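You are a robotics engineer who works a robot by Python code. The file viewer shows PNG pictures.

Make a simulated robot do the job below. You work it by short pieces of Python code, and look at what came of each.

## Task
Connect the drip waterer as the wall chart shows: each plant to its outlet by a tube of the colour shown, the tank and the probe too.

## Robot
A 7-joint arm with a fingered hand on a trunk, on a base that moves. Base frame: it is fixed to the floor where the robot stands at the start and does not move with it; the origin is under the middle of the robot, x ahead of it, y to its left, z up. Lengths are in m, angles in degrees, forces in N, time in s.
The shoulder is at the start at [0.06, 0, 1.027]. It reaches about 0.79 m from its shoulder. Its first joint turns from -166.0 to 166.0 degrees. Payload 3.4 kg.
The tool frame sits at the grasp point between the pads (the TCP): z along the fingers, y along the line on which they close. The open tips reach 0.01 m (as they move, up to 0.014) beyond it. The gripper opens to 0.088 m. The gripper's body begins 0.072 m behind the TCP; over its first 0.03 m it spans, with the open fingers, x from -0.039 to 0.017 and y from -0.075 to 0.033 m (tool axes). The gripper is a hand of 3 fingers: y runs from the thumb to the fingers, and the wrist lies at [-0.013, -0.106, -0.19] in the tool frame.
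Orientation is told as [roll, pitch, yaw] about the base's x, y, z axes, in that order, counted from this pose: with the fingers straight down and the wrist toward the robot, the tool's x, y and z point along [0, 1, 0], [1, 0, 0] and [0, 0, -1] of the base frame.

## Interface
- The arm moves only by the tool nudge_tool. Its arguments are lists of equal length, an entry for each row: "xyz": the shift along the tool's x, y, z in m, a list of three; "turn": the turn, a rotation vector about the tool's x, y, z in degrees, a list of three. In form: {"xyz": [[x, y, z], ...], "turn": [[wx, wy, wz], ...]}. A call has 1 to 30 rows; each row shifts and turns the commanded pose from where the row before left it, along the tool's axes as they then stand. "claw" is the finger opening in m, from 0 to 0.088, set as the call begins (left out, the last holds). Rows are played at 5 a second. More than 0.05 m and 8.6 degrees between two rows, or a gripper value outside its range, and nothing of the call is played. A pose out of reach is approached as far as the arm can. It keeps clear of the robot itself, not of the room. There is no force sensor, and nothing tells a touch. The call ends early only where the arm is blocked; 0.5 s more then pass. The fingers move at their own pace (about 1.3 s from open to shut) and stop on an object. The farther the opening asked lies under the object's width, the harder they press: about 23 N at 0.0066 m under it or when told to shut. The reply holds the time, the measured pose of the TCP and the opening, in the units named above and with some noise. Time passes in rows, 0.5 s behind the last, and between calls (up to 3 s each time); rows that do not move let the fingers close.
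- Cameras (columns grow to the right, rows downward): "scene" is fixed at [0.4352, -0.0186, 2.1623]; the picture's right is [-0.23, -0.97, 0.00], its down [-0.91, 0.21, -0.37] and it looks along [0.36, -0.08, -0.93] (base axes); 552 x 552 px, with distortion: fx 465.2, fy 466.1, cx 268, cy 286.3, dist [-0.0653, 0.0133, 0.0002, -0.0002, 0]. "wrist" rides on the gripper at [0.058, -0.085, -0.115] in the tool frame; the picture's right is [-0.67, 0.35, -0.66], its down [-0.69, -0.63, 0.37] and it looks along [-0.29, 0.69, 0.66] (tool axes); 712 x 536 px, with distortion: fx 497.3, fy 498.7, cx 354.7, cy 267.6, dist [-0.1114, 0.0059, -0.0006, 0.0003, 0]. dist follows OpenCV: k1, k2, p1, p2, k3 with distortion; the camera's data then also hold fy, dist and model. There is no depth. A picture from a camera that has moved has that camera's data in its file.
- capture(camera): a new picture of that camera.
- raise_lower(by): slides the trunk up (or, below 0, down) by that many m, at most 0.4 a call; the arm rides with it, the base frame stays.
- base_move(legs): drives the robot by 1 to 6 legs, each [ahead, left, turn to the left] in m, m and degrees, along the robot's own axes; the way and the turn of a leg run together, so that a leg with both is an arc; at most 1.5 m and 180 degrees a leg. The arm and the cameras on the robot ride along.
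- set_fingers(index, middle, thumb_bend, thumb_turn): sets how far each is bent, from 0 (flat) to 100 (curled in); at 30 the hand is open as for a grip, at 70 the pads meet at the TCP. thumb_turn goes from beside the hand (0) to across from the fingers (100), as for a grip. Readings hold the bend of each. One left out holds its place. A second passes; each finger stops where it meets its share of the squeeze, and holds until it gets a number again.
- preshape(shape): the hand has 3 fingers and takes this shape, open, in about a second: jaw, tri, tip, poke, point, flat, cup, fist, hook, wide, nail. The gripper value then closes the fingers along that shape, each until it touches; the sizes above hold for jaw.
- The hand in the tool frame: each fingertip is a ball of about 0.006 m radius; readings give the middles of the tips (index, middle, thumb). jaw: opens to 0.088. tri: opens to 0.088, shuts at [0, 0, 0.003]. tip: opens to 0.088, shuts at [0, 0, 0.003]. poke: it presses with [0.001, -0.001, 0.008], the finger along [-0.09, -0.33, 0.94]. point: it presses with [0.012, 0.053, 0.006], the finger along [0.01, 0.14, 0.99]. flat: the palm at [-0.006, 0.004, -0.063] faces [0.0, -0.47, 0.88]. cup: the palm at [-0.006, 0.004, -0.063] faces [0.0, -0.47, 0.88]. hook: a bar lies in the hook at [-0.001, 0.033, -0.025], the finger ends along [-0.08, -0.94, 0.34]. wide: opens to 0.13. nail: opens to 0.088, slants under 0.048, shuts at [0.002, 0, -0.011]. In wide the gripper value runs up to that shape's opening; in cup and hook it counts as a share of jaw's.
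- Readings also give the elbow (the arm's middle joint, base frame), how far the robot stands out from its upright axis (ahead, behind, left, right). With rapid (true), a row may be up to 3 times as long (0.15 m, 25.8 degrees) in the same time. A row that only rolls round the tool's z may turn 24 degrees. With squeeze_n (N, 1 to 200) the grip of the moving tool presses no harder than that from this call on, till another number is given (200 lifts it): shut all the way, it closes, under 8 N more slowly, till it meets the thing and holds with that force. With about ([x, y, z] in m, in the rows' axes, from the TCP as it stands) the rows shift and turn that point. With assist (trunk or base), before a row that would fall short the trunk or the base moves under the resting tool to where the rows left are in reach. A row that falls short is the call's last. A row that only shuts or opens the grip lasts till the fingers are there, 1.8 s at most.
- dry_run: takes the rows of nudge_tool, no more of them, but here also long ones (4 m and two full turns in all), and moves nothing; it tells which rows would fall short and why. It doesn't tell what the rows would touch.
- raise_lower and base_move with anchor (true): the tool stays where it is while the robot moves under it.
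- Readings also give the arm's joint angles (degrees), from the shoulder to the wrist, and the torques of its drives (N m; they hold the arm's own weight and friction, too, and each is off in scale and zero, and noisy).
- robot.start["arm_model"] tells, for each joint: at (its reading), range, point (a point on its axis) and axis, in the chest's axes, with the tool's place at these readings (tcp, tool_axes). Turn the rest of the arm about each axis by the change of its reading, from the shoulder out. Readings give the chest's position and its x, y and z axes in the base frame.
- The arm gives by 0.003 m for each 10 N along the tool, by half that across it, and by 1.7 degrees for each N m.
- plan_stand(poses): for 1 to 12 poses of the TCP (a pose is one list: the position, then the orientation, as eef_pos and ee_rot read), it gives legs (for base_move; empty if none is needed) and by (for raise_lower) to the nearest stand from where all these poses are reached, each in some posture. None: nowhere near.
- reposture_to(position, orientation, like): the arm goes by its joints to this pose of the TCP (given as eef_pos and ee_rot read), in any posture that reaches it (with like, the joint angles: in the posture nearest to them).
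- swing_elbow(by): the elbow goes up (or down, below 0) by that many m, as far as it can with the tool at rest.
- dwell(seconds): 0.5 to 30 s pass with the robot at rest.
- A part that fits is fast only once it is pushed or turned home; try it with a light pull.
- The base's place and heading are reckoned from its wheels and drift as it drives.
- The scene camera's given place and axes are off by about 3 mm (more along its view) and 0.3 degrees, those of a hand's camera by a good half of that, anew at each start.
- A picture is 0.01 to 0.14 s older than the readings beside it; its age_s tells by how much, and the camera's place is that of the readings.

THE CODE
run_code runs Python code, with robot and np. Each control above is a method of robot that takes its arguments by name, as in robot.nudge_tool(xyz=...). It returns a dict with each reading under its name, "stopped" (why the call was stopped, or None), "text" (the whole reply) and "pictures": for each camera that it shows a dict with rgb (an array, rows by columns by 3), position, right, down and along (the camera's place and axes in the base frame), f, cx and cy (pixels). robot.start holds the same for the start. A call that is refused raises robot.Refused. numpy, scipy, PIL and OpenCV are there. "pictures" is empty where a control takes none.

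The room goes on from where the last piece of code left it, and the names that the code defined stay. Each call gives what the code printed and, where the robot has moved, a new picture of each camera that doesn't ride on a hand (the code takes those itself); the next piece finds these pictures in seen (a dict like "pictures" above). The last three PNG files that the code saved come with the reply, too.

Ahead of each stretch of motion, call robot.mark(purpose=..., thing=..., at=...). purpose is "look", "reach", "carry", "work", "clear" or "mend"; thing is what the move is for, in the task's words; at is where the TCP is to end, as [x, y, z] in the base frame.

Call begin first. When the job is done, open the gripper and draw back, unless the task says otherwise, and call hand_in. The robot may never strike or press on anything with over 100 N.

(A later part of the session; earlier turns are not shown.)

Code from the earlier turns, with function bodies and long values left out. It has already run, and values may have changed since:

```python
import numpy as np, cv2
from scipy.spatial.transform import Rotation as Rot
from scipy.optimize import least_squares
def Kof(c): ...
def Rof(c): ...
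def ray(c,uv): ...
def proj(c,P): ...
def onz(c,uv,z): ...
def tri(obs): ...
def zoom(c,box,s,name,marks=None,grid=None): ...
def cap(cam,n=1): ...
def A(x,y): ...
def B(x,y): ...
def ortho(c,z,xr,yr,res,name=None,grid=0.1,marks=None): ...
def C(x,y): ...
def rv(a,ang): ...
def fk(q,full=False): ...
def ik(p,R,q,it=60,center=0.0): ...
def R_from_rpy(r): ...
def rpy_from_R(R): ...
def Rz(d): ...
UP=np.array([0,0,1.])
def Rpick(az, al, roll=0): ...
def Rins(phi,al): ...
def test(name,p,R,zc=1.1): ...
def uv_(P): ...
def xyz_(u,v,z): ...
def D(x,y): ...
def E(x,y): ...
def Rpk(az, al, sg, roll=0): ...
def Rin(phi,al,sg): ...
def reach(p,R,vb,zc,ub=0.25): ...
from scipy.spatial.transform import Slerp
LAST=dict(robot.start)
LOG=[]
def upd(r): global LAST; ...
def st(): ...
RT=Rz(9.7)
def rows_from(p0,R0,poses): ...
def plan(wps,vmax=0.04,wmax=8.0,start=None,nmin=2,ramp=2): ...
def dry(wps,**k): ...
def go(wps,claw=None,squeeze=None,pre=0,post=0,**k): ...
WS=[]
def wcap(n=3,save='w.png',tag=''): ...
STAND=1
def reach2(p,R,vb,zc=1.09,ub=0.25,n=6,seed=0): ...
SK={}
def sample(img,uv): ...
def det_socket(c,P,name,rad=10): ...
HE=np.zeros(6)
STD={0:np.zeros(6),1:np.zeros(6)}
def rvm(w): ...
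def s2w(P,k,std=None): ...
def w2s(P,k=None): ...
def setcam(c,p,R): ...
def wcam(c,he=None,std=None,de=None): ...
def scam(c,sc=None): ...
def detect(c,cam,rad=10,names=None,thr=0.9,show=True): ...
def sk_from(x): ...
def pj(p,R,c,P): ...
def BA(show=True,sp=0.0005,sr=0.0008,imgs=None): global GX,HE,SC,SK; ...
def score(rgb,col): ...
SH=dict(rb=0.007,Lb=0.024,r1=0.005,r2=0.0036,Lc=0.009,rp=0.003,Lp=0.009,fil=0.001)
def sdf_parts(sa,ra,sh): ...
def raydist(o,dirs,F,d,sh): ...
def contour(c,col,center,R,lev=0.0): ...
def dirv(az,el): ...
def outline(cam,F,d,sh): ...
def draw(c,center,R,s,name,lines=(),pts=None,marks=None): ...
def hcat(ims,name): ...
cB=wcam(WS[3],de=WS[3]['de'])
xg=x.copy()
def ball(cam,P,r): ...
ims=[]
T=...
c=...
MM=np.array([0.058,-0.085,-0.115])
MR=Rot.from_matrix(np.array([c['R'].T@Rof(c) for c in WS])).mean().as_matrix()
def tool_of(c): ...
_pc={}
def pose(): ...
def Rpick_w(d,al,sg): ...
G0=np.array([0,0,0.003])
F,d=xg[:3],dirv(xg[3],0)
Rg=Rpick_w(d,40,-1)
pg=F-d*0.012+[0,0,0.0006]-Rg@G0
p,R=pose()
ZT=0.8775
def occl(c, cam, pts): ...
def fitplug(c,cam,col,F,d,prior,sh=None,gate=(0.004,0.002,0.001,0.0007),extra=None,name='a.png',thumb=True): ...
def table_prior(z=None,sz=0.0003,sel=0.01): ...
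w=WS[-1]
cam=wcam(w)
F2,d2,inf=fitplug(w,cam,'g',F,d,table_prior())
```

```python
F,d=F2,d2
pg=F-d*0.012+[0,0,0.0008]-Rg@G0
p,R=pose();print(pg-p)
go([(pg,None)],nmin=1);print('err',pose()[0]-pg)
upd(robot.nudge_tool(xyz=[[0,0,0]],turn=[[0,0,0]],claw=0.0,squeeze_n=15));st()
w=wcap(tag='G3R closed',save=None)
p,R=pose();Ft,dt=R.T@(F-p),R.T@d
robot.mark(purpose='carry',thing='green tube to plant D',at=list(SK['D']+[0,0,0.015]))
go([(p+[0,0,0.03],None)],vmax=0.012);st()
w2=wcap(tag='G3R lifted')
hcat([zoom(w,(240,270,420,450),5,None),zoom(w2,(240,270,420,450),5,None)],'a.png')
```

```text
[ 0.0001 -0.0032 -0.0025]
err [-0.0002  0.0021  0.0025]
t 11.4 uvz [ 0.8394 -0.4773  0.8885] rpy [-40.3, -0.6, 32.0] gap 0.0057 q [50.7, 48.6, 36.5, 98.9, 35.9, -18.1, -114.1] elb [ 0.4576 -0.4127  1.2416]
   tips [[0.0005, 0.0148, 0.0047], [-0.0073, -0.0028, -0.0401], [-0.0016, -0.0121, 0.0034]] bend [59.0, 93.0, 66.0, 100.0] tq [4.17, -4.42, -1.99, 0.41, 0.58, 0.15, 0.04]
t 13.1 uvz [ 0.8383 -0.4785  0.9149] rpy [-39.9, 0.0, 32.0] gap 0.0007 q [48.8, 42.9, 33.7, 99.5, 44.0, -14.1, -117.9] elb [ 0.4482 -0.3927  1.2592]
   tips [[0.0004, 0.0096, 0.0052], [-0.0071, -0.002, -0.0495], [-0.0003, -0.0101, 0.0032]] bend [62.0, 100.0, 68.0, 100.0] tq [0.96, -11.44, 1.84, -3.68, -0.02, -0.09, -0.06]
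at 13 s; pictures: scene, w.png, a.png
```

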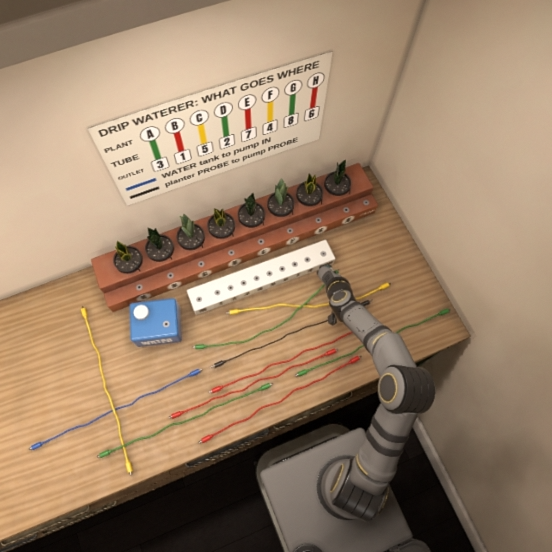

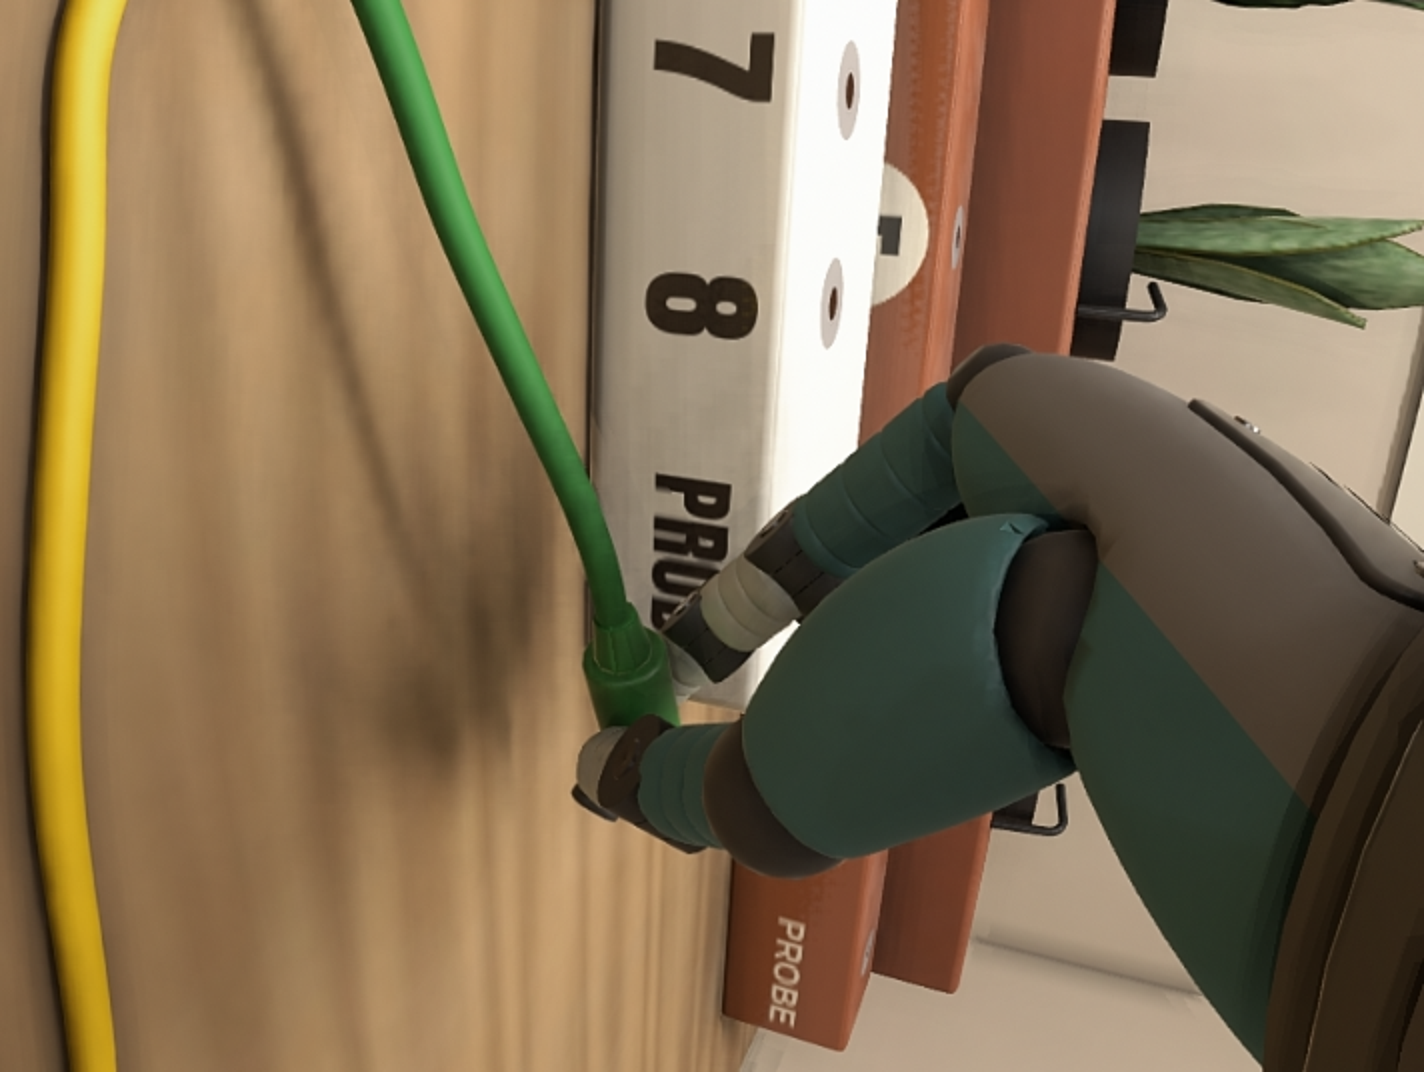

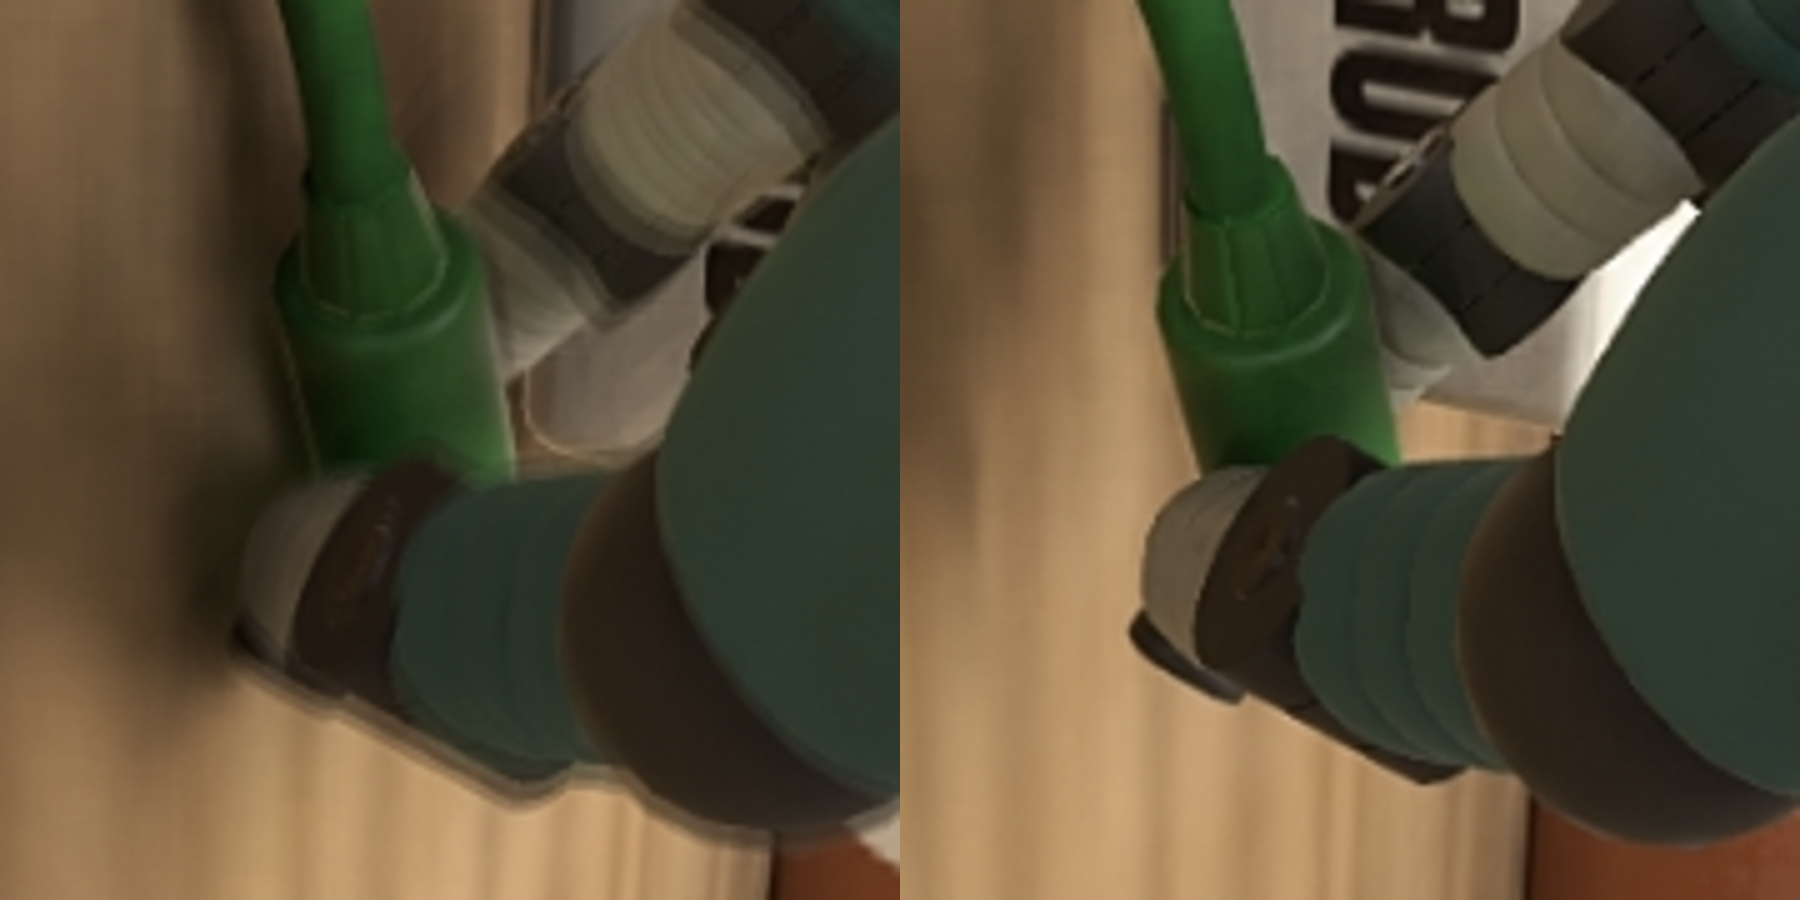

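```python
def toolcam(c):
    # the hand camera in tool axes
    return setcam(c,MM+MR@HE[:3],MR@rvm(HE[3:]))
def occl(c,cam,pts):
    cam=toolcam(c);t=c['tips'][2]
    segs=[(t+[-0.0005,0.0005,0.001],0.0074),(t+[0,-0.008,-0.012],0.0092),(t+[0,-0.016,-0.04],0.0105)]
    bad=np.zeros(len(pts),bool)
    for (a,ra),(b,rb) in zip(segs[:-1],segs[1:]):
        for s_ in np.linspace(0,1,8):
            P=a+(b-a)*s_;r=(ra+(rb-ra)*s_)*497/np.linalg.norm(P-cam['position'])*1.03
            bad|=np.linalg.norm(pts-proj(cam,P),axis=1)<r
    return bad
def hand_prior(c,sy=0.001,sd=0.1):
    mid=(c['tips'][0]+c['tips'][2])/2
    def f(F,d):
        q=F+d*((mid-F)@d);return np.array([(q[1]-mid[1])/sy,d[1]/sd])
    return f
w2=WS[-1];tc=toolcam(w2)
for sy in (0.0003,0.003):
    Fh,dh,inf=fitplug(w2,tc,'g',Ft,dt,hand_prior(w2,sy));mid=(w2['tips'][0]+w2['tips'][2])/2
    print(Fh,dh,np.degrees(np.arctan2(dh[2],-dh[0])),'nearest to pinch',Fh+dh*((mid-Fh)@dh)-mid,'s',(mid-Fh)@dh,inf)
print(Ft,dt)
for c in WS[-3:]: detect(c,wcam(c),6)
BA(4)
```

```text
[-0.0065 -0.0005  0.0106] [-0.7904 -0.0479  0.6107] 37.69101286033353 nearest to pinch [0.0007 0.0002 0.0009] s -0.009081067637948933 {'n': 128, 'med': 0.5311359456471958, 'sd': array([0.1293, 0.2643, 0.2644, 0.6064, 1.1224]), 'im': <PIL.Image.Image image mode=RGB size=704x704 at 0x7F7B227F3B10>}
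[-0.0044  0.008   0.0153] [-0.6553  0.2489  0.7132] 47.424068598250805 nearest to pinch [0.004  0.005  0.0019] s -0.012829227209035624 {'n': 106, 'med': 0.2432114609836304, 'sd': array([0.3245, 0.5276, 0.6874, 0.8324, 1.0547]), 'im': <PIL.Image.Image image mode=RGB size=704x704 at 0x7F7B227F3BB0>}
[-0.0073 -0.002   0.0137] [-0.7644 -0.0268  0.6442]
F [-1.9  4.5] 0.92 43  | G [ 4.4 -2.9] 0.59 157  | 7 [-0.2  3.8] 0.95 145 ok | 8 [-0.3  1.7] 0.83 126  | pr [-2.9 -4.9] 0.25 1  | 
F [-2.1  1.2] 0.92 89 ok | G [-5.6  1.8] 0.92 12  | 7 [-1.6  4.1] 0.96 143 ok | 8 [-1.6  3.8] 0.96 129 ok | pr [-1.1  6.1] 0.26 1  | 
F [-0.2  2.7] 0.90 99 ok | G [-6.5 -6.2] 0.48 23  | H [ 1.9 -0.6] 0.75 2  | PR [-0.8  1.4] 0.60 54  | 7 [0.4 4. ] 0.99 150 ok | 8 [0.6 3.6] 0.98 152 ok | pr [-6.1  4.8] 0.33 16  | 
GX [0.9868 0.2274 0.9278 0.171  0.094  0.0691 0.9247 0.0126 0.9178 0.1529 0.04   0.0552 0.0519 0.8515 0.1639 0.955 ] 
sd [ 2.2146  1.793   1.3099  2.9738  0.1399  0.2997  1.91    1.5591  1.3228  2.9211  0.0722  0.4081  0.211   7.2025  3.4661 20.    ]
HE [ 0.4145 -0.1722 -0.1817  0.3565  1.2405  0.0999] sd [1.2675 1.4846 1.7802 1.8573 1.5203 1.6784]
SC [-1.6375 -0.5717 -3.6615 -2.7761  3.675   0.8558]
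{0: array([-4.3265,  2.1352,  0.11  , -0.0528, -0.1215,  1.5323]), 1: array([0., 0., 0., 0., 0., 0.])}
scene rms 0.05
 4 rms 0.15 [ 0.44 -1.04 -0.01 -0.    0.44 -0.2 ]
G3R pre 1 rms 0.01 [-0.04  0.14 -0.07 -0.    0.04  0.07]
G3R closed 3 rms 0.46 [-0.11  0.34  0.31  0.08 -0.68 -0.34]
G3R lifted 3 rms 0.09 [-0.13  0.21 -0.27  0.09  0.19  0.35]
at 13 s; pictures: a.png
```

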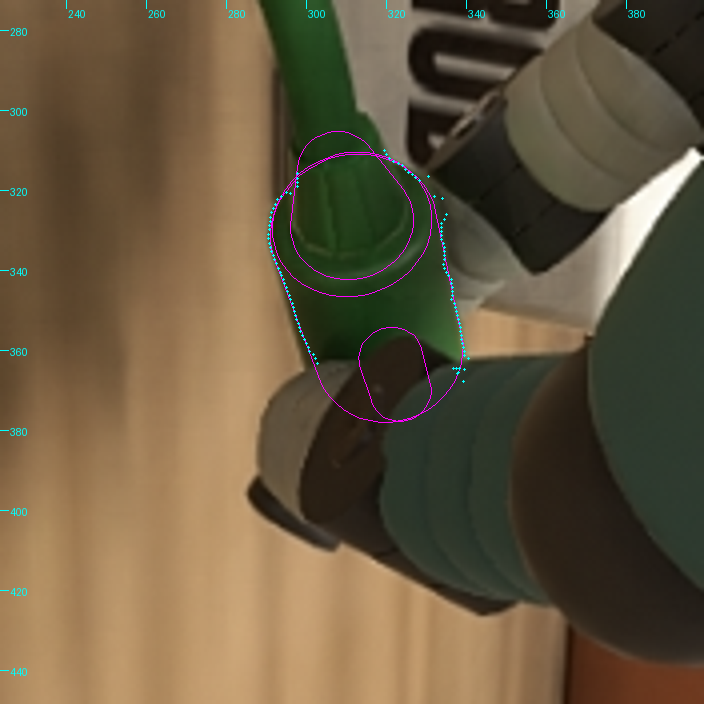

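```python
w3=wcap(n=8,save=None,tag='dup');WS.pop()
def gam(c,g=0.6): d=dict(c);d['rgb']=(255*(c['rgb']/255.)**g).astype(np.uint8);return d
tc=toolcam(w3);Fh,dh,inf=fitplug(w3,tc,'g',Ft,dt,hand_prior(w3,0.0003,0.02),name=None);print(Fh,dh)
hcat([draw(gam(w3),(314,340),45,10,None),draw(gam(w3),(314,340),45,10,None,outline(tc,Fh,dh,SH))],'a.png')
hcat([draw(gam(WS[3]),(208,392),45,10,None),draw(gam(WS[4]),(314,352),45,10,None)],'b.png')
```

```text
[-0.0056 -0.0001  0.0098] [-0.7664 -0.0031  0.6424]
at 13 s; pictures: a.png, b.png
```

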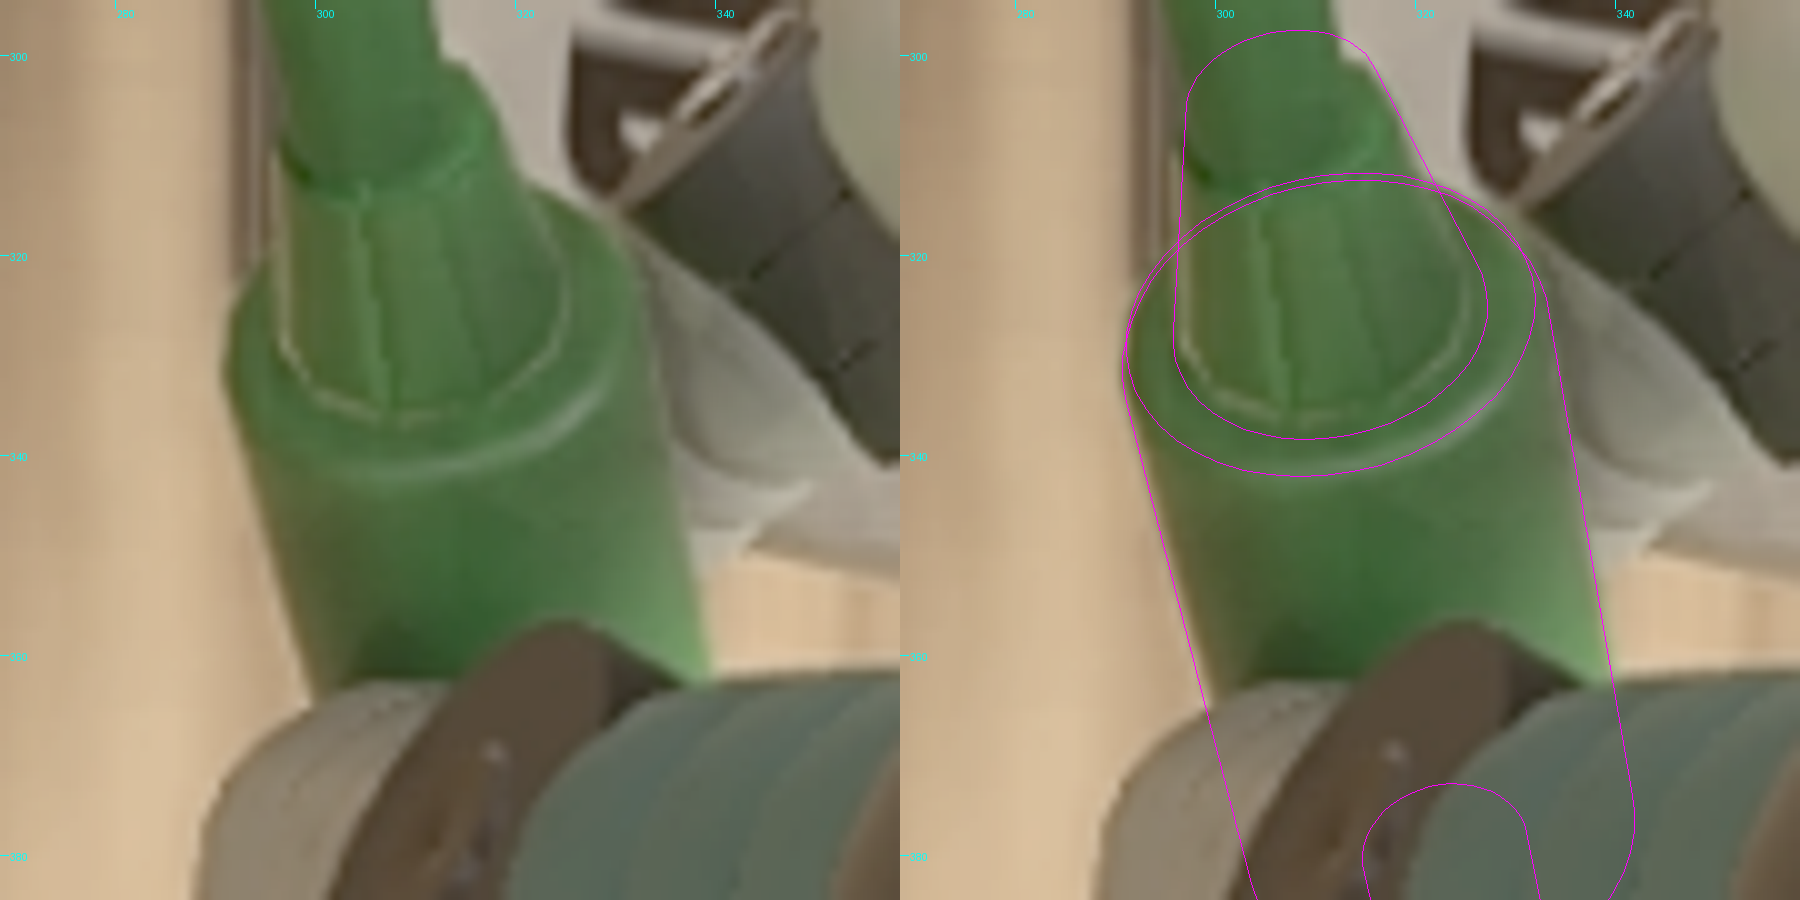

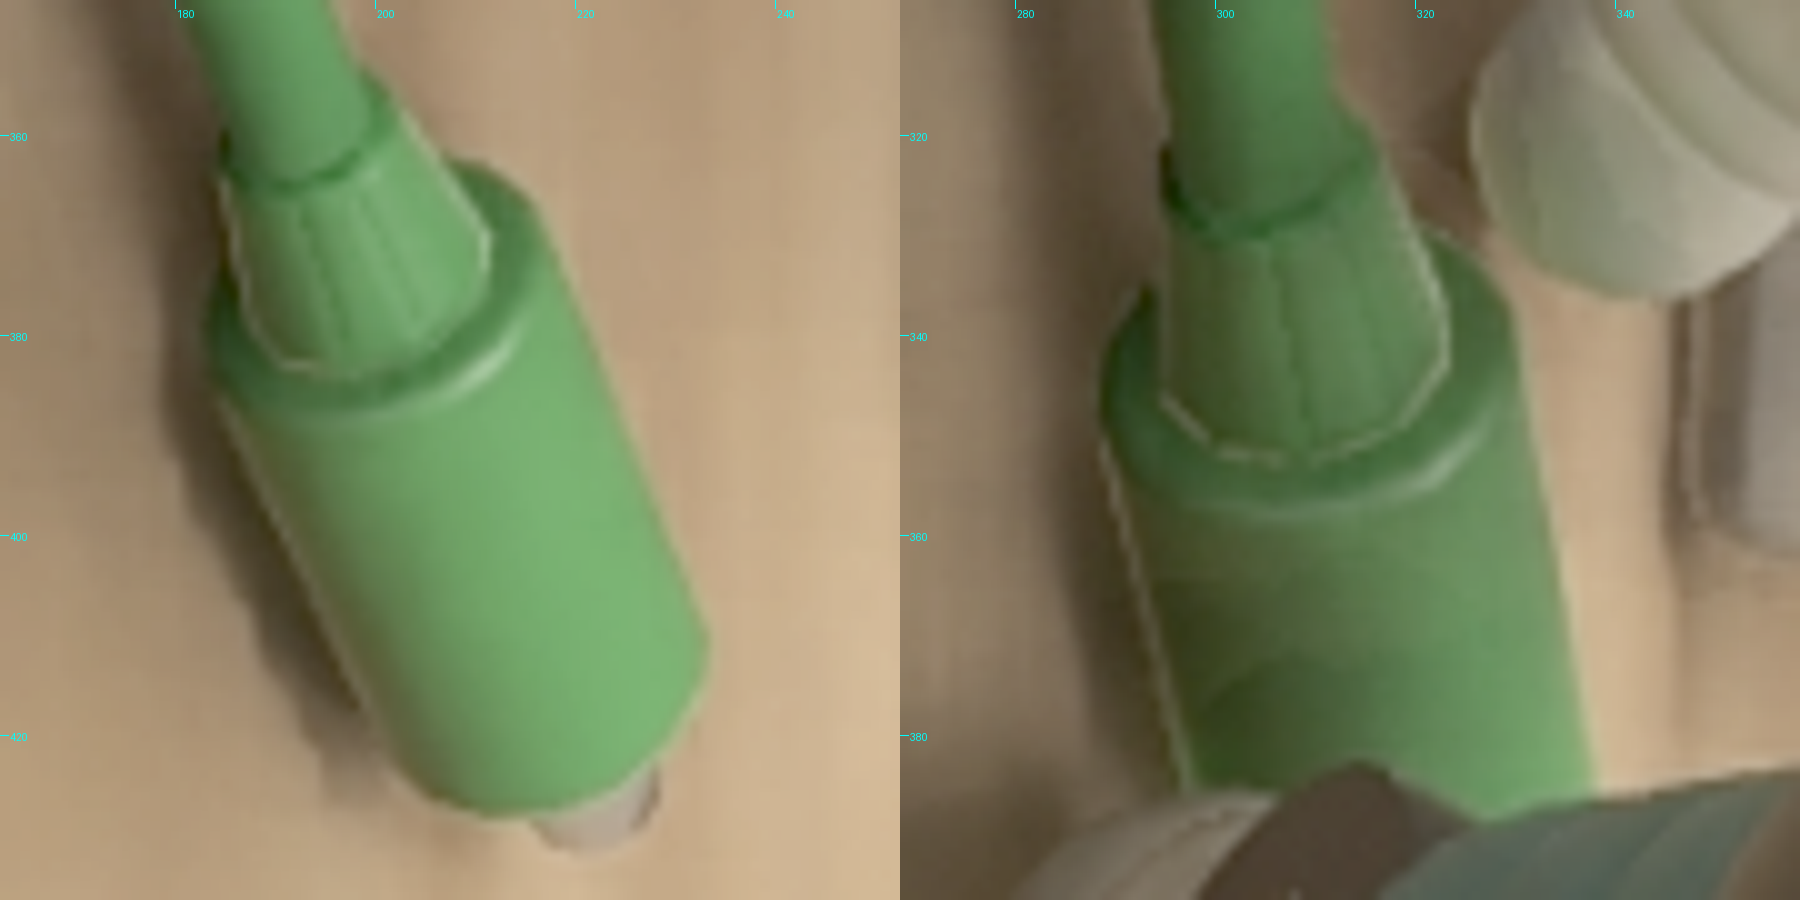

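```python
def Rins_w(phi,dh):
    # tool orientation with the held plug's axis dh straight down; phi: heading of the fingers in the bench frame
    h=RT@np.array([np.cos(np.radians(phi)),np.sin(np.radians(phi)),0])
    a=np.array([0,0,1.])-dh*dh[2];a/=np.linalg.norm(a)
    return np.c_[-UP,h,np.cross(-UP,h)]@np.c_[dh,a,np.cross(dh,a)].T
def over(sk,Ri,Fh,hgt): return SK[sk]+UP*hgt-Ri@Fh   # hgt: height of the body's front face over the socket
Ri=Rins_w(55,dh);ph=over('D',Ri,Fh,0.035)
p,R=pose();Rm=Slerp([0,1],Rot.from_matrix([R,Ri]))
wps=[(xyz_(0.86,-0.44,0.975),Rm(0.25).as_matrix()),(xyz_(0.95,-0.30,1.02),Rm(0.8).as_matrix()),(ph+[0,0,0.025],Ri),(ph,Ri)]
r=dry(wps,vmax=0.03)
if 'every row' in r['text']:
    go(wps,vmax=0.03,post=1);st();w=wcap(tag='D hover')
```

```text
17 rows: every row is in reach
fingertips at the last pose, as now bent (base frame): [[1.046, -0.054, 0.97], [1.015, -0.09, 1.0], [1.027, -0.046, 0.971]]
t 17.4 uvz [ 1.0116 -0.2259  0.9725] rpy [50.2, -0.5, -25.3] gap 0.0001 q [-3.1, 58.7, -12.2, 59.0, 84.3, 17.3, -19.0] elb [ 0.5467 -0.2537  1.193 ]
   tips [[0.0004, 0.0096, 0.0052], [-0.0071, -0.002, -0.0495], [0.001, -0.0099, 0.0033]] bend [61.0, 100.0, 68.0, 100.0] tq [1.65, -13.73, -0.97, -5.41, 0.28, 0.02, -0.06]
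at 18 s; pictures: scene, w.png
```

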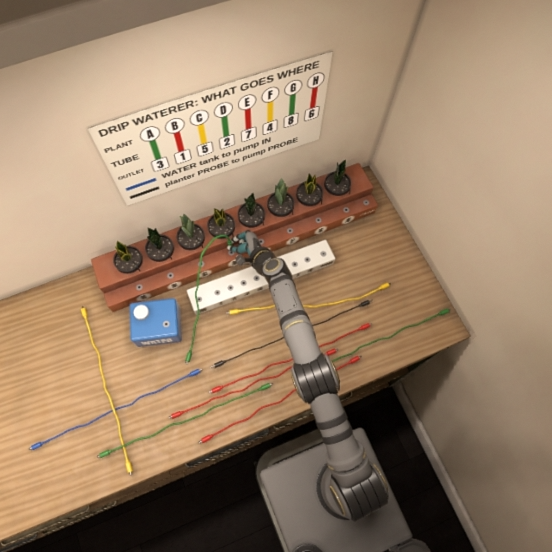

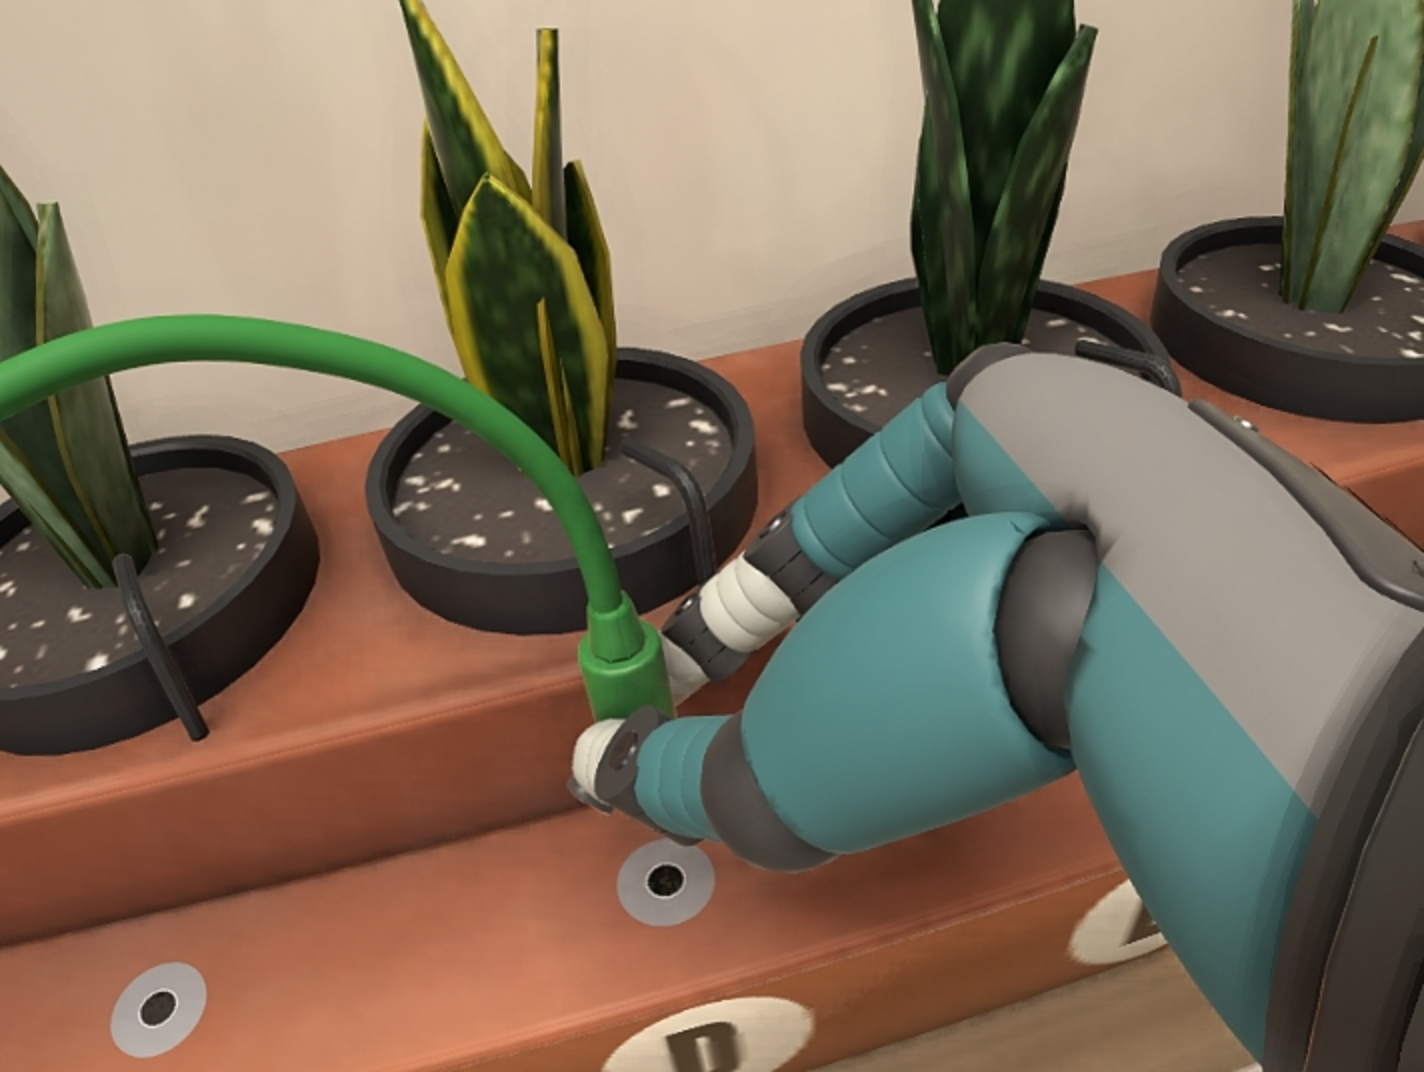

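```python
w=WS[-1];detect(w,wcam(w),12)
WS[5]['obs']={}
BA(3,sp=0.0008,sr=0.001)
def truetool(c):
    cam=wcam(c,de=c.get('de'));R=Rof(cam)@(MR@rvm(HE[3:])).T;return cam['position']-R@(MM+MR@HE[:3]),R
tc=toolcam(w);mid=(w['tips'][0]+w['tips'][2])/2
for sy,sd in ((0.0003,0.02),(0.001,0.1)):
    Fh2,dh2,inf=fitplug(w,tc,'g',Fh,dh,hand_prior(w,sy,sd),name=None)
    p,R=truetool(w);tip=p+R@(Fh2+dh2*0.008)
    print(Fh2,dh2,'pinch off',Fh2+dh2*((mid-Fh2)@dh2)-mid,'s',(mid-Fh2)@dh2,inf['n'],inf['med'],'\n tip-sock',uv_(tip-SK['D'])*1e3,'axis',uv_(R@dh2))
    if sy<0.0005: Fk,dk=Fh2,dh2
hcat([draw(gam(w,.8),(314,340),45,10,None),draw(gam(w,.8),(314,340),45,10,None,outline(tc,Fk,dk,SH))],'a.png')
zoom(w,(290,400,380,480),8,'b.png')
```

```text
C [-3.   1.9] 0.97 114 ok | D [-2.1  1.7] 0.95 102 ok | E [ -0.2 -10.1] -0.09 -1  | 
GX [0.9865 0.2278 0.9281 0.1718 0.0939 0.0691 0.9247 0.0131 0.918  0.1538 0.04   0.0552 0.0519 0.8515 0.1643 0.955 ] 
sd [ 2.0193  1.0687  1.04    2.0744  0.1519  0.3071  1.8306  0.8383  1.0702  2.1312  0.0727  0.4116  0.2133  7.1561  3.2029 20.    ]
HE [ 0.5313 -0.3307  0.0665  1.4307  1.1824 -0.2703] sd [0.7671 0.7902 1.7723 1.3309 1.2325 1.3843]
SC [-1.4607  0.1057 -3.8503 -3.1775  3.678   1.4703]
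{0: array([-5.152 ,  1.9667,  0.0672, -0.0411, -0.0784,  1.4631]), 1: array([0., 0., 0., 0., 0., 0.])}
scene rms 0.05
G3R pre 1 rms 0.01 [-0.08  0.38  0.1   0.02 -0.03  0.11]
G3R lifted 3 rms 0.09 [-0.27  0.46 -0.13  0.21 -0.26  0.24]
D hover 2 rms 0.01 [ 0.24 -0.07 -0.02 -0.   -0.05 -0.08]
[-0.0039 -0.      0.0092] [-0.7661 -0.021   0.6423] pinch off [0.0005 0.0003 0.0007] s -0.006751963191656088 118 0.39847585266055374 
 tip-sock [ 1.9418 -0.5857 26.0708] axis [-0.0118  0.0101 -0.9999]
[-0.0063  0.0002  0.0104] [-0.8245 -0.1435  0.5474] pinch off [0.0005 0.0017 0.0012] s -0.00910799533120687 128 0.21979217763244258 
 tip-sock [ 0.4726 -1.3574 23.6119] axis [-0.1754 -0.01   -0.9844]
at 18 s; pictures: a.png, b.png
```

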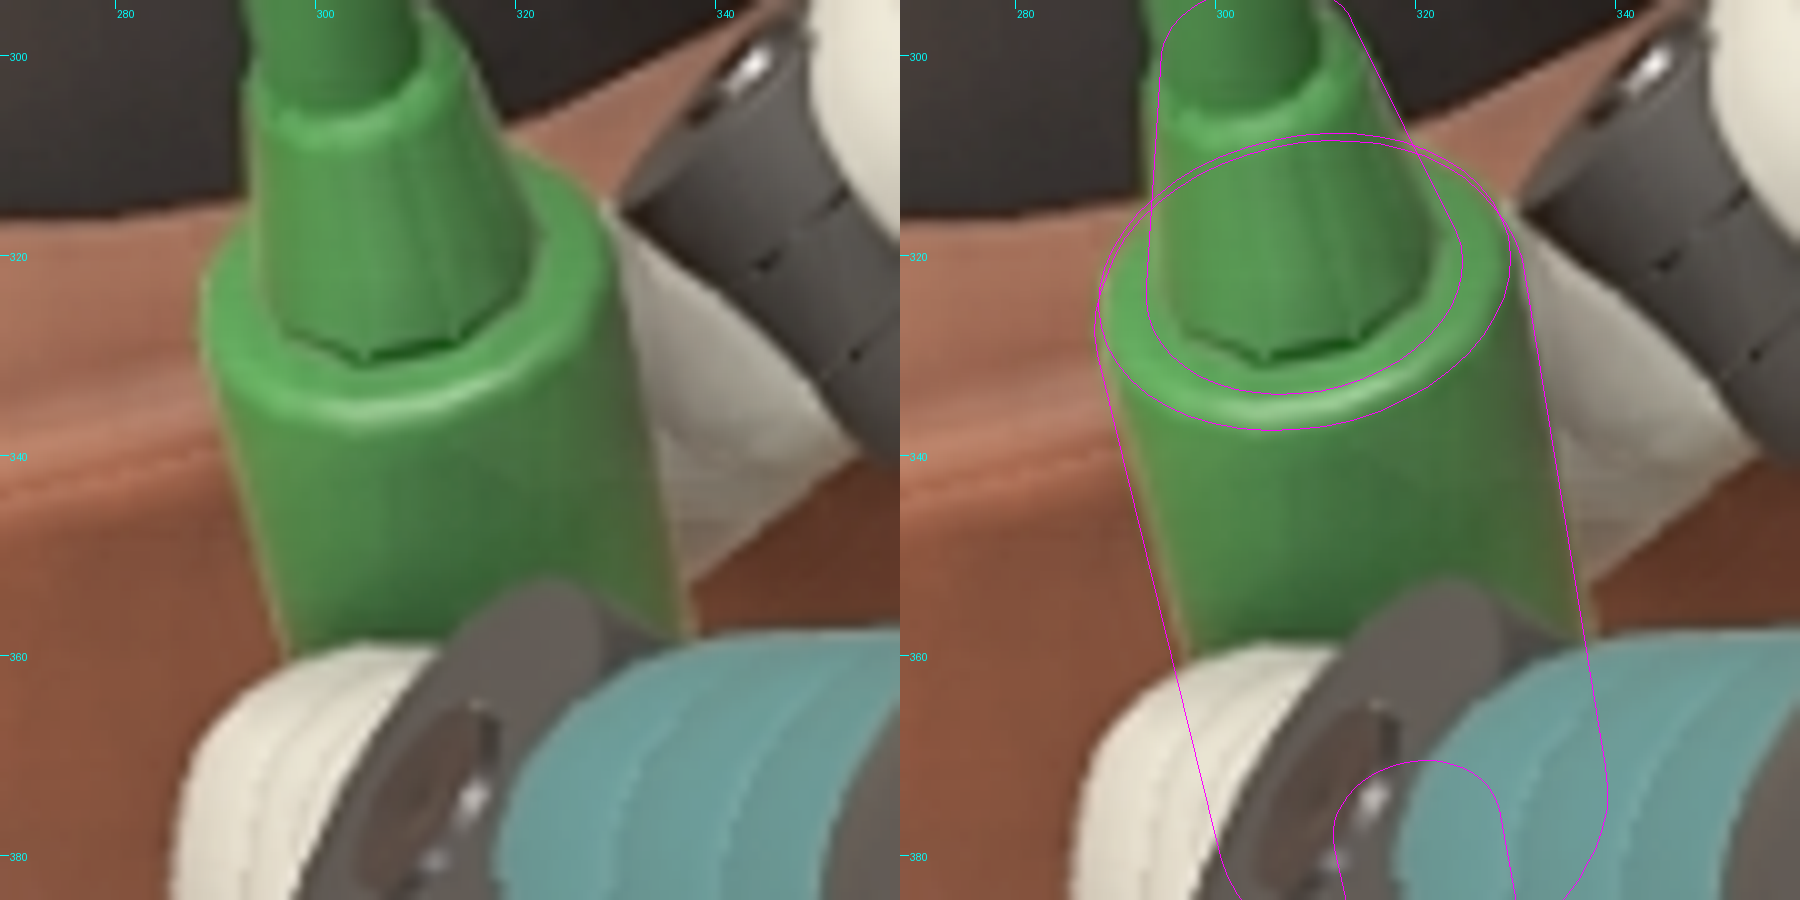

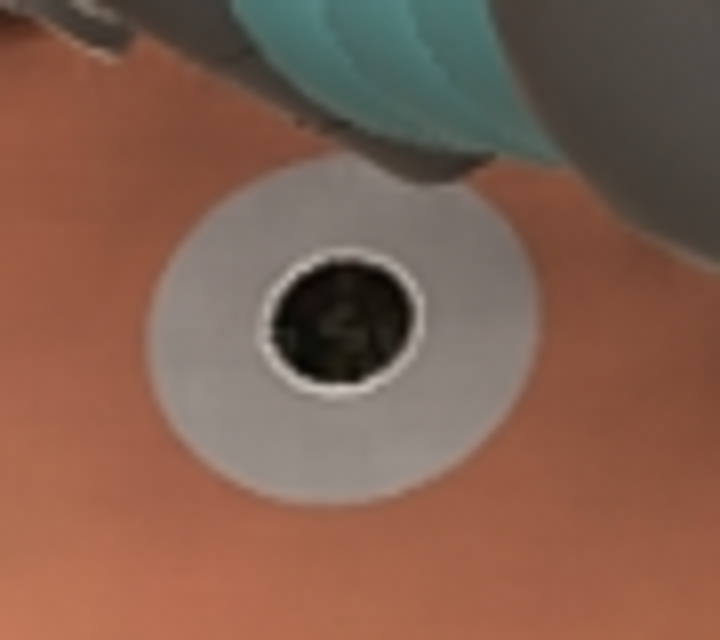

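```python
def circ_res(cam,F,d,s_,r,pts):
    dr=ray(cam,np.array(pts,float));Cc=F+d*s_;t=((Cc-cam['position'])@d)/(dr@d);X=cam['position']+dr*t[:,None]
    return (np.linalg.norm(X-Cc,axis=1)-r)
f10=lambda o,L:np.array(L)/10-.5+o
ref=dict(top=f10((163,347),[(232,168),(255,186),(300,193),(350,178),(380,145)]),base=f10((163,347),[(245,322),(280,365),(330,374),(400,358),(460,310),(488,260)]),rim=f10((163,347),[(290,422),(350,420),(440,398),(500,360)]))
cB=wcam(WS[3],de=WS[3]['de']);cA=wcam(WS[2],de=WS[2]['de'])
Fr,dr_,inf=fitplug(WS[3],cB,'g',xg[:3],dirv(xg[3],0),table_prior(sz=0.0005,sel=0.005),name=None,thumb=False);print(Fr,dr_,inf['med'])
cal={}
for k,(s0,r0) in dict(top=(-0.034,0.003),base=(-0.025,0.0043),rim=(-0.0247,0.006)).items():
    o=least_squares(lambda x:np.r_[circ_res(cB,Fr,dr_,x[0],x[1],ref[k])*3e3,(x[1]-r0)/0.0003],[s0,r0],x_scale=1e-3);cal[k]=o.x;print(k,o.x*1e3,o.fun)
w=WS[-1];tc=toolcam(w)
cur=dict(top=f10((269,295),[(268,108),(290,126),(330,135),(380,124),(420,92)]),base=f10((269,295),[(290,335),(365,360),(460,338),(520,293)]),rim=f10((269,295),[(300,408),(345,412),(400,410),(450,395),(500,372)]))
sil=f10((269,295),[(198,320),(205,280),(225,232),(245,208),(525,153),(565,172),(598,210),(615,262),(640,360),(665,470),(690,590),(212,400),(240,500),(265,590),(243,120),(246,200),(465,55),(500,125)])
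dr=ray(tc,sil)
for sy in (0.0003,0.002):
    def fn(x):
        d=dirv(x[3],x[4]);F=x[:3];q=F+d*((mid-F)@d)
        return np.r_[np.concatenate([circ_res(tc,F,d,*cal[k],cur[k])*3.3e3/0.5 for k in cur]),raydist(tc['position'],dr,F,d,SH)[0]*3.3e3/0.5,(q[1]-mid[1])/sy]
    o=least_squares(fn,np.r_[Fk,np.pi,np.radians(40)],x_scale=[1e-3]*3+[.02]*2,loss='soft_l1');Fm,dm=o.x[:3],dirv(*o.x[3:])
    p,R=truetool(w);print(Fm,dm,'pinch off',Fm+dm*((mid-Fm)@dm)-mid,'s',(mid-Fm)@dm,'tip-sock',uv_(p+R@(Fm+dm*0.008)-SK['D'])*1e3,'axis',uv_(R@dm));print(np.round(o.fun,1))
    if sy<0.001: Fk2,dk2=Fm,dm
```

```text
[ 0.9137 -0.3421  0.8837] [ 0.52   -0.8542 -0.0002] 0.12983296704587707
top [-32.7385   2.8089] [-0.4436 -0.7659 -0.3689  0.4859  0.3848 -0.637 ]
base [-25.2472   4.411 ] [ 0.2     0.4183  0.1516  0.0163 -0.4027  0.0275  0.37  ]
rim [-24.2301   5.9922] [-0.1445 -0.8554  0.0675  0.9033 -0.0261]
[-0.0052  0.0011  0.0101] [-0.8028 -0.0545  0.5937] pinch off [0.0006 0.0017 0.001 ] s -0.008173741601554489 tip-sock [ 2.26   -1.5983 24.5451] axis [-0.0741 -0.0205 -0.997 ]
[ 0.2  1.8  3.3  2.9  0.3 -1.1  0.4  0.2 -0.1 -1.7 -2.7 -2.8 -3.8 -4.  -0.7 -1.  -0.1 -0.1 -1.  -0.5 -0.6 -0.4  0.3  0.6  0.5  0.4  0.5  0.7  0.4
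 -0.3  0.5  0.   5.6]
[-0.0058  0.0029  0.012 ] [-0.8    -0.0377  0.5988] pinch off [0.0013 0.0035 0.0019] s -0.009717035284851459 tip-sock [ 4.5459 -1.8244 22.9068] axis [-0.057  -0.0255 -0.998 ]
[-0.3  0.9  2.   1.7 -0.3 -0.5  1.   0.8  0.6 -0.9 -1.9 -2.1 -3.  -3.2 -0.  -0.6 -0.1 -0.  -1.4 -0.5 -0.2  0.1  0.8  1.   0.7  1.3  1.5  1.9  0.8
  0.1  1.1  0.5  1.7]
at 18 s; pictures: none, as the robot has not moved
```

```python
def locate(c,rad=12,names=None,thr=0.9,show=True,sp=0.0008,sr=0.001):
    c.pop('de',None);detect(c,wcam(c),rad,names,thr,show);cam=wcam(c);ks=list(c['obs'])
    if not ks: c['de']=np.zeros(6);return truetool(c)
    Rc=Rof(cam);P=np.array([SK[k] for k in ks]);U=np.array([c['obs'][k] for k in ks])
    fn=lambda d:np.r_[((pj(cam['position']+d[:3],rvm(d[3:])@Rc,c,P)-U)/0.3).ravel(),d/np.r_[[sp]*3,[sr]*3]]
    o=least_squares(fn,np.zeros(6),x_scale=1e-3,loss='soft_l1',f_scale=3);c['de']=o.x
    if show: print('de',np.round(o.x*1e3,2),'res',np.round(o.fun[:-6]*.3,1))
    return truetool(c)
def align(R,dh):
    a=R@dh;ax=np.cross(a,-UP);return rvm(ax/np.linalg.norm(ax)*np.arcsin(np.linalg.norm(ax)))@R
Fh=Fk2+np.array([0.376,-0.551,-0.745])*0.0007;dh=dk2
p,R=truetool(WS[-1]);Ri=align(R,dh)
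robot.mark(purpose='work',thing='green plug into plant D',at=list(over('D',Ri,Fh,0)))
go([(over('D',Ri,Fh,0.022),Ri),(over('D',Ri,Fh,0.0105),Ri)],start=(p,R),vmax=0.008,post=1);st()
w=wcap(tag='D near');p,R=locate(w)
print('tip-sock',uv_(p+R@(Fh+dh*0.008)-SK['D'])*1e3,'axis',uv_(R@dh))
```

```text
t 19.4 uvz [ 1.0088 -0.2241  0.9506] rpy [53.2, -3.2, -25.4] gap 0.0001 q [1.2, 59.8, -3.9, 63.2, 114.5, 15.4, -55.3] elb [ 0.549  -0.2658  1.1871]
   tips [[0.0004, 0.0096, 0.0052], [-0.0071, -0.002, -0.0495], [0.0001, -0.0102, 0.0027]] bend [61.0, 100.0, 68.0, 100.0] tq [1.34, -14.17, -0.89, -4.45, 0.18, 0.43, -0.06]
C [-2.5 -1.1] 0.97 132 ok | D [-13.2   7.5] 0.17 11  | E [10.5  8.4] 0.14 0  | 
de [-0.08 -0.62 -0.56 -0.22  0.1  -0.07] res [0. 0.]
tip-sock [-0.0846  0.6913  3.5938] axis [-0.0029 -0.0062 -1.    ]
at 20 s; pictures: scene, w.png
```

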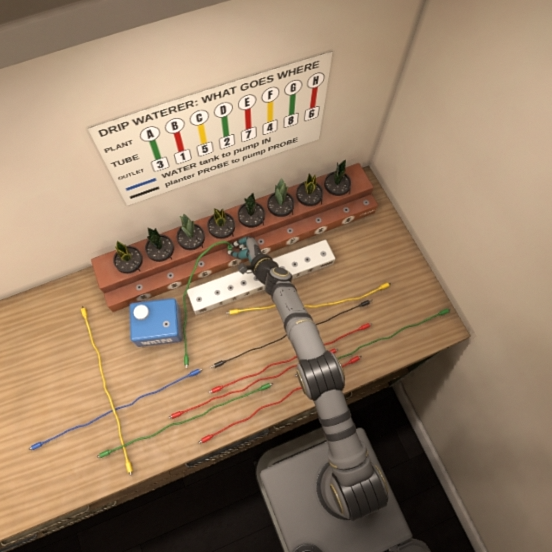

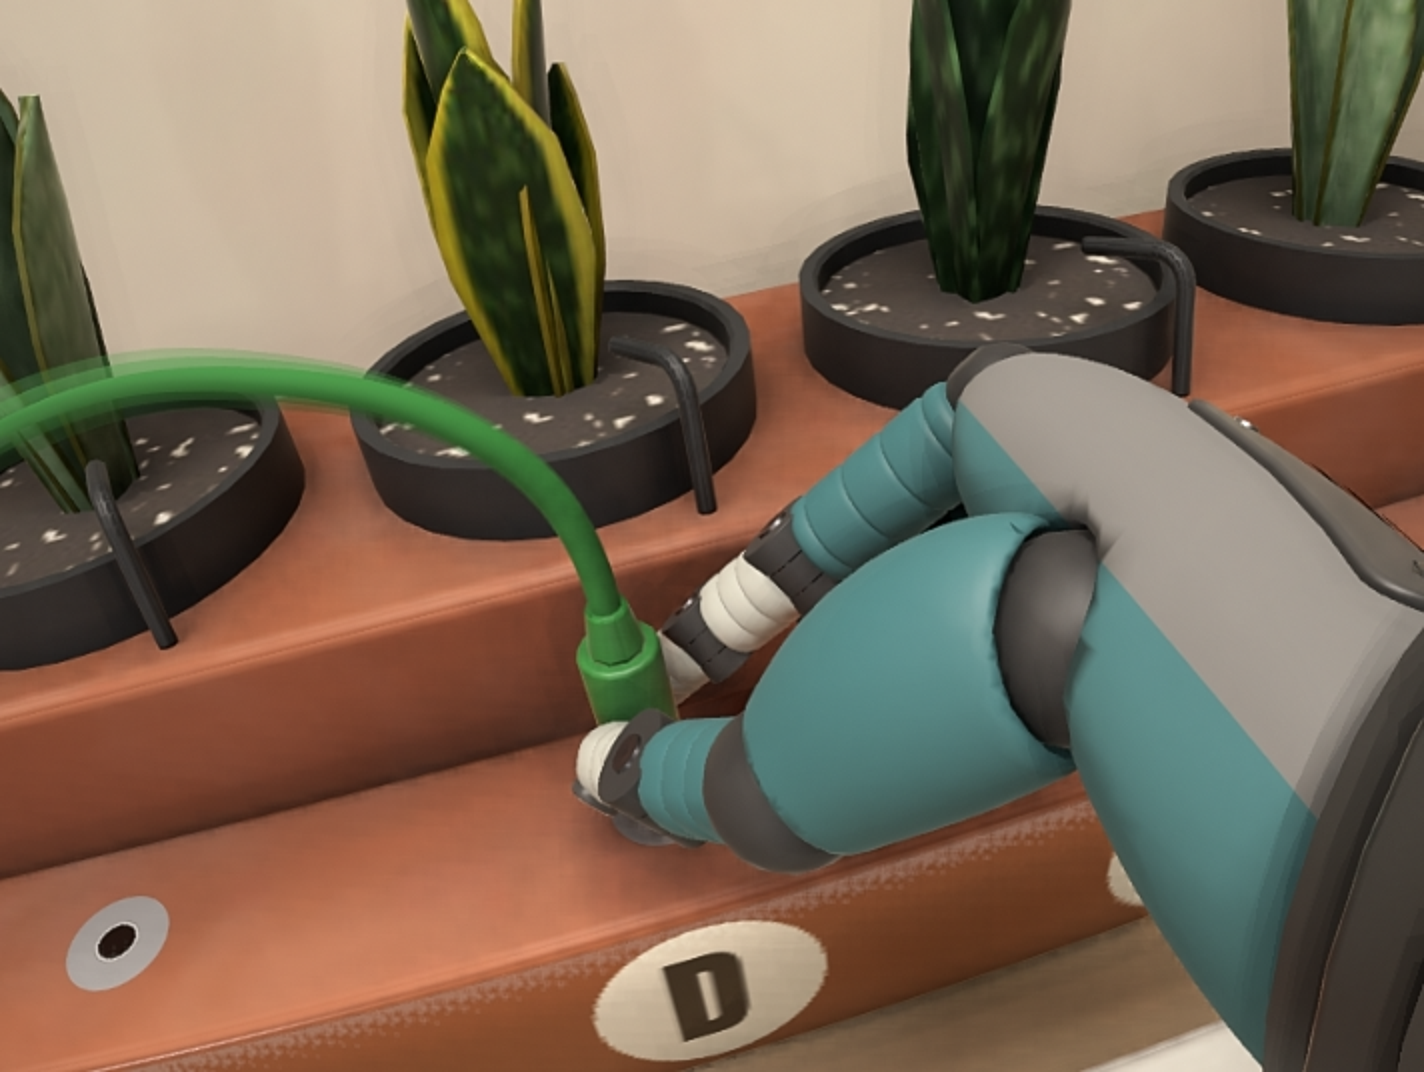

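```python
w=WS[-1];tc=toolcam(w)
pr=lambda F,d:np.array([(F[1]-d[1]*0.02-(Fh[1]-dh[1]*0.02))/0.0003,(d[1]-dh[1])/0.01])
Fa,da,_=fitplug(WS[-2],tc,'g',Fh,dh,pr,name=None);Fb,db,_=fitplug(w,tc,'g',Fh,dh,pr,name='a.png')
print(Fa,da,Fb,db)
Fh=Fh+(Fb-Fa);dh=dh+(db-da);dh/=np.linalg.norm(dh)
p,R=truetool(w);print('tip-sock',uv_(p+R@(Fh+dh*0.008)-SK['D'])*1e3,'axis',uv_(R@dh))
tipo=Fh+dh*0.008
go([(SK['D']+UP*0.001-R@tipo,R),(SK['D']-UP*0.0045-R@tipo,R)],start=(p,R),vmax=0.003,post=1);st()
w=wcap(tag='D in');p,R=locate(w)
Fc,dc,_=fitplug(w,tc,'g',Fh,dh,pr,name='b.png');print(Fc-Fb,dc-db)
print('tip-sock',uv_(p+R@(Fh+Fc-Fb+(dh+dc-db)*0.008)-SK['D'])*1e3,'axis',uv_(R@(dh+dc-db)))
```

```text
[-0.0051  0.001   0.0105] [-0.7896 -0.0556  0.6111] [-0.0059  0.001   0.0102] [-0.8162 -0.0522  0.5754]
tip-sock [-0.6834 -0.2396  3.2393] axis [-0.0257 -0.0446 -0.9987]
t 21.2 uvz [ 1.0087 -0.2245  0.9482] rpy [53.4, -3.5, -25.4] gap 0.001 q [0.9, 60.4, -4.6, 62.9, 116.8, 16.0, -57.1] elb [ 0.5477 -0.2643  1.1867]
   tips [[0.0004, 0.0096, 0.0052], [-0.0071, -0.002, -0.0495], [0.0015, -0.0096, 0.0011]] bend [62.0, 100.0, 68.0, 100.0] tq [0.58, -7.35, -0.6, -0.49, -0.54, -0.46, -0.32]
C [-0.5 -0.8] 0.97 132 ok | D [-13.2   7.2] 0.25 15  | E [ 13.1 -11.6] 0.17 0  | 
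de [-0.14 -0.12 -0.2  -0.06  0.06  0.01] res [0. 0.]
[ 0.0029  0.0001 -0.0014] [0.0395 0.0025 0.0525]
tip-sock [0.5229 0.1214 3.7113] axis [ 0.0208  0.0073 -0.9983]
at 21 s; pictures: scene, a.png, w.png, b.png
```

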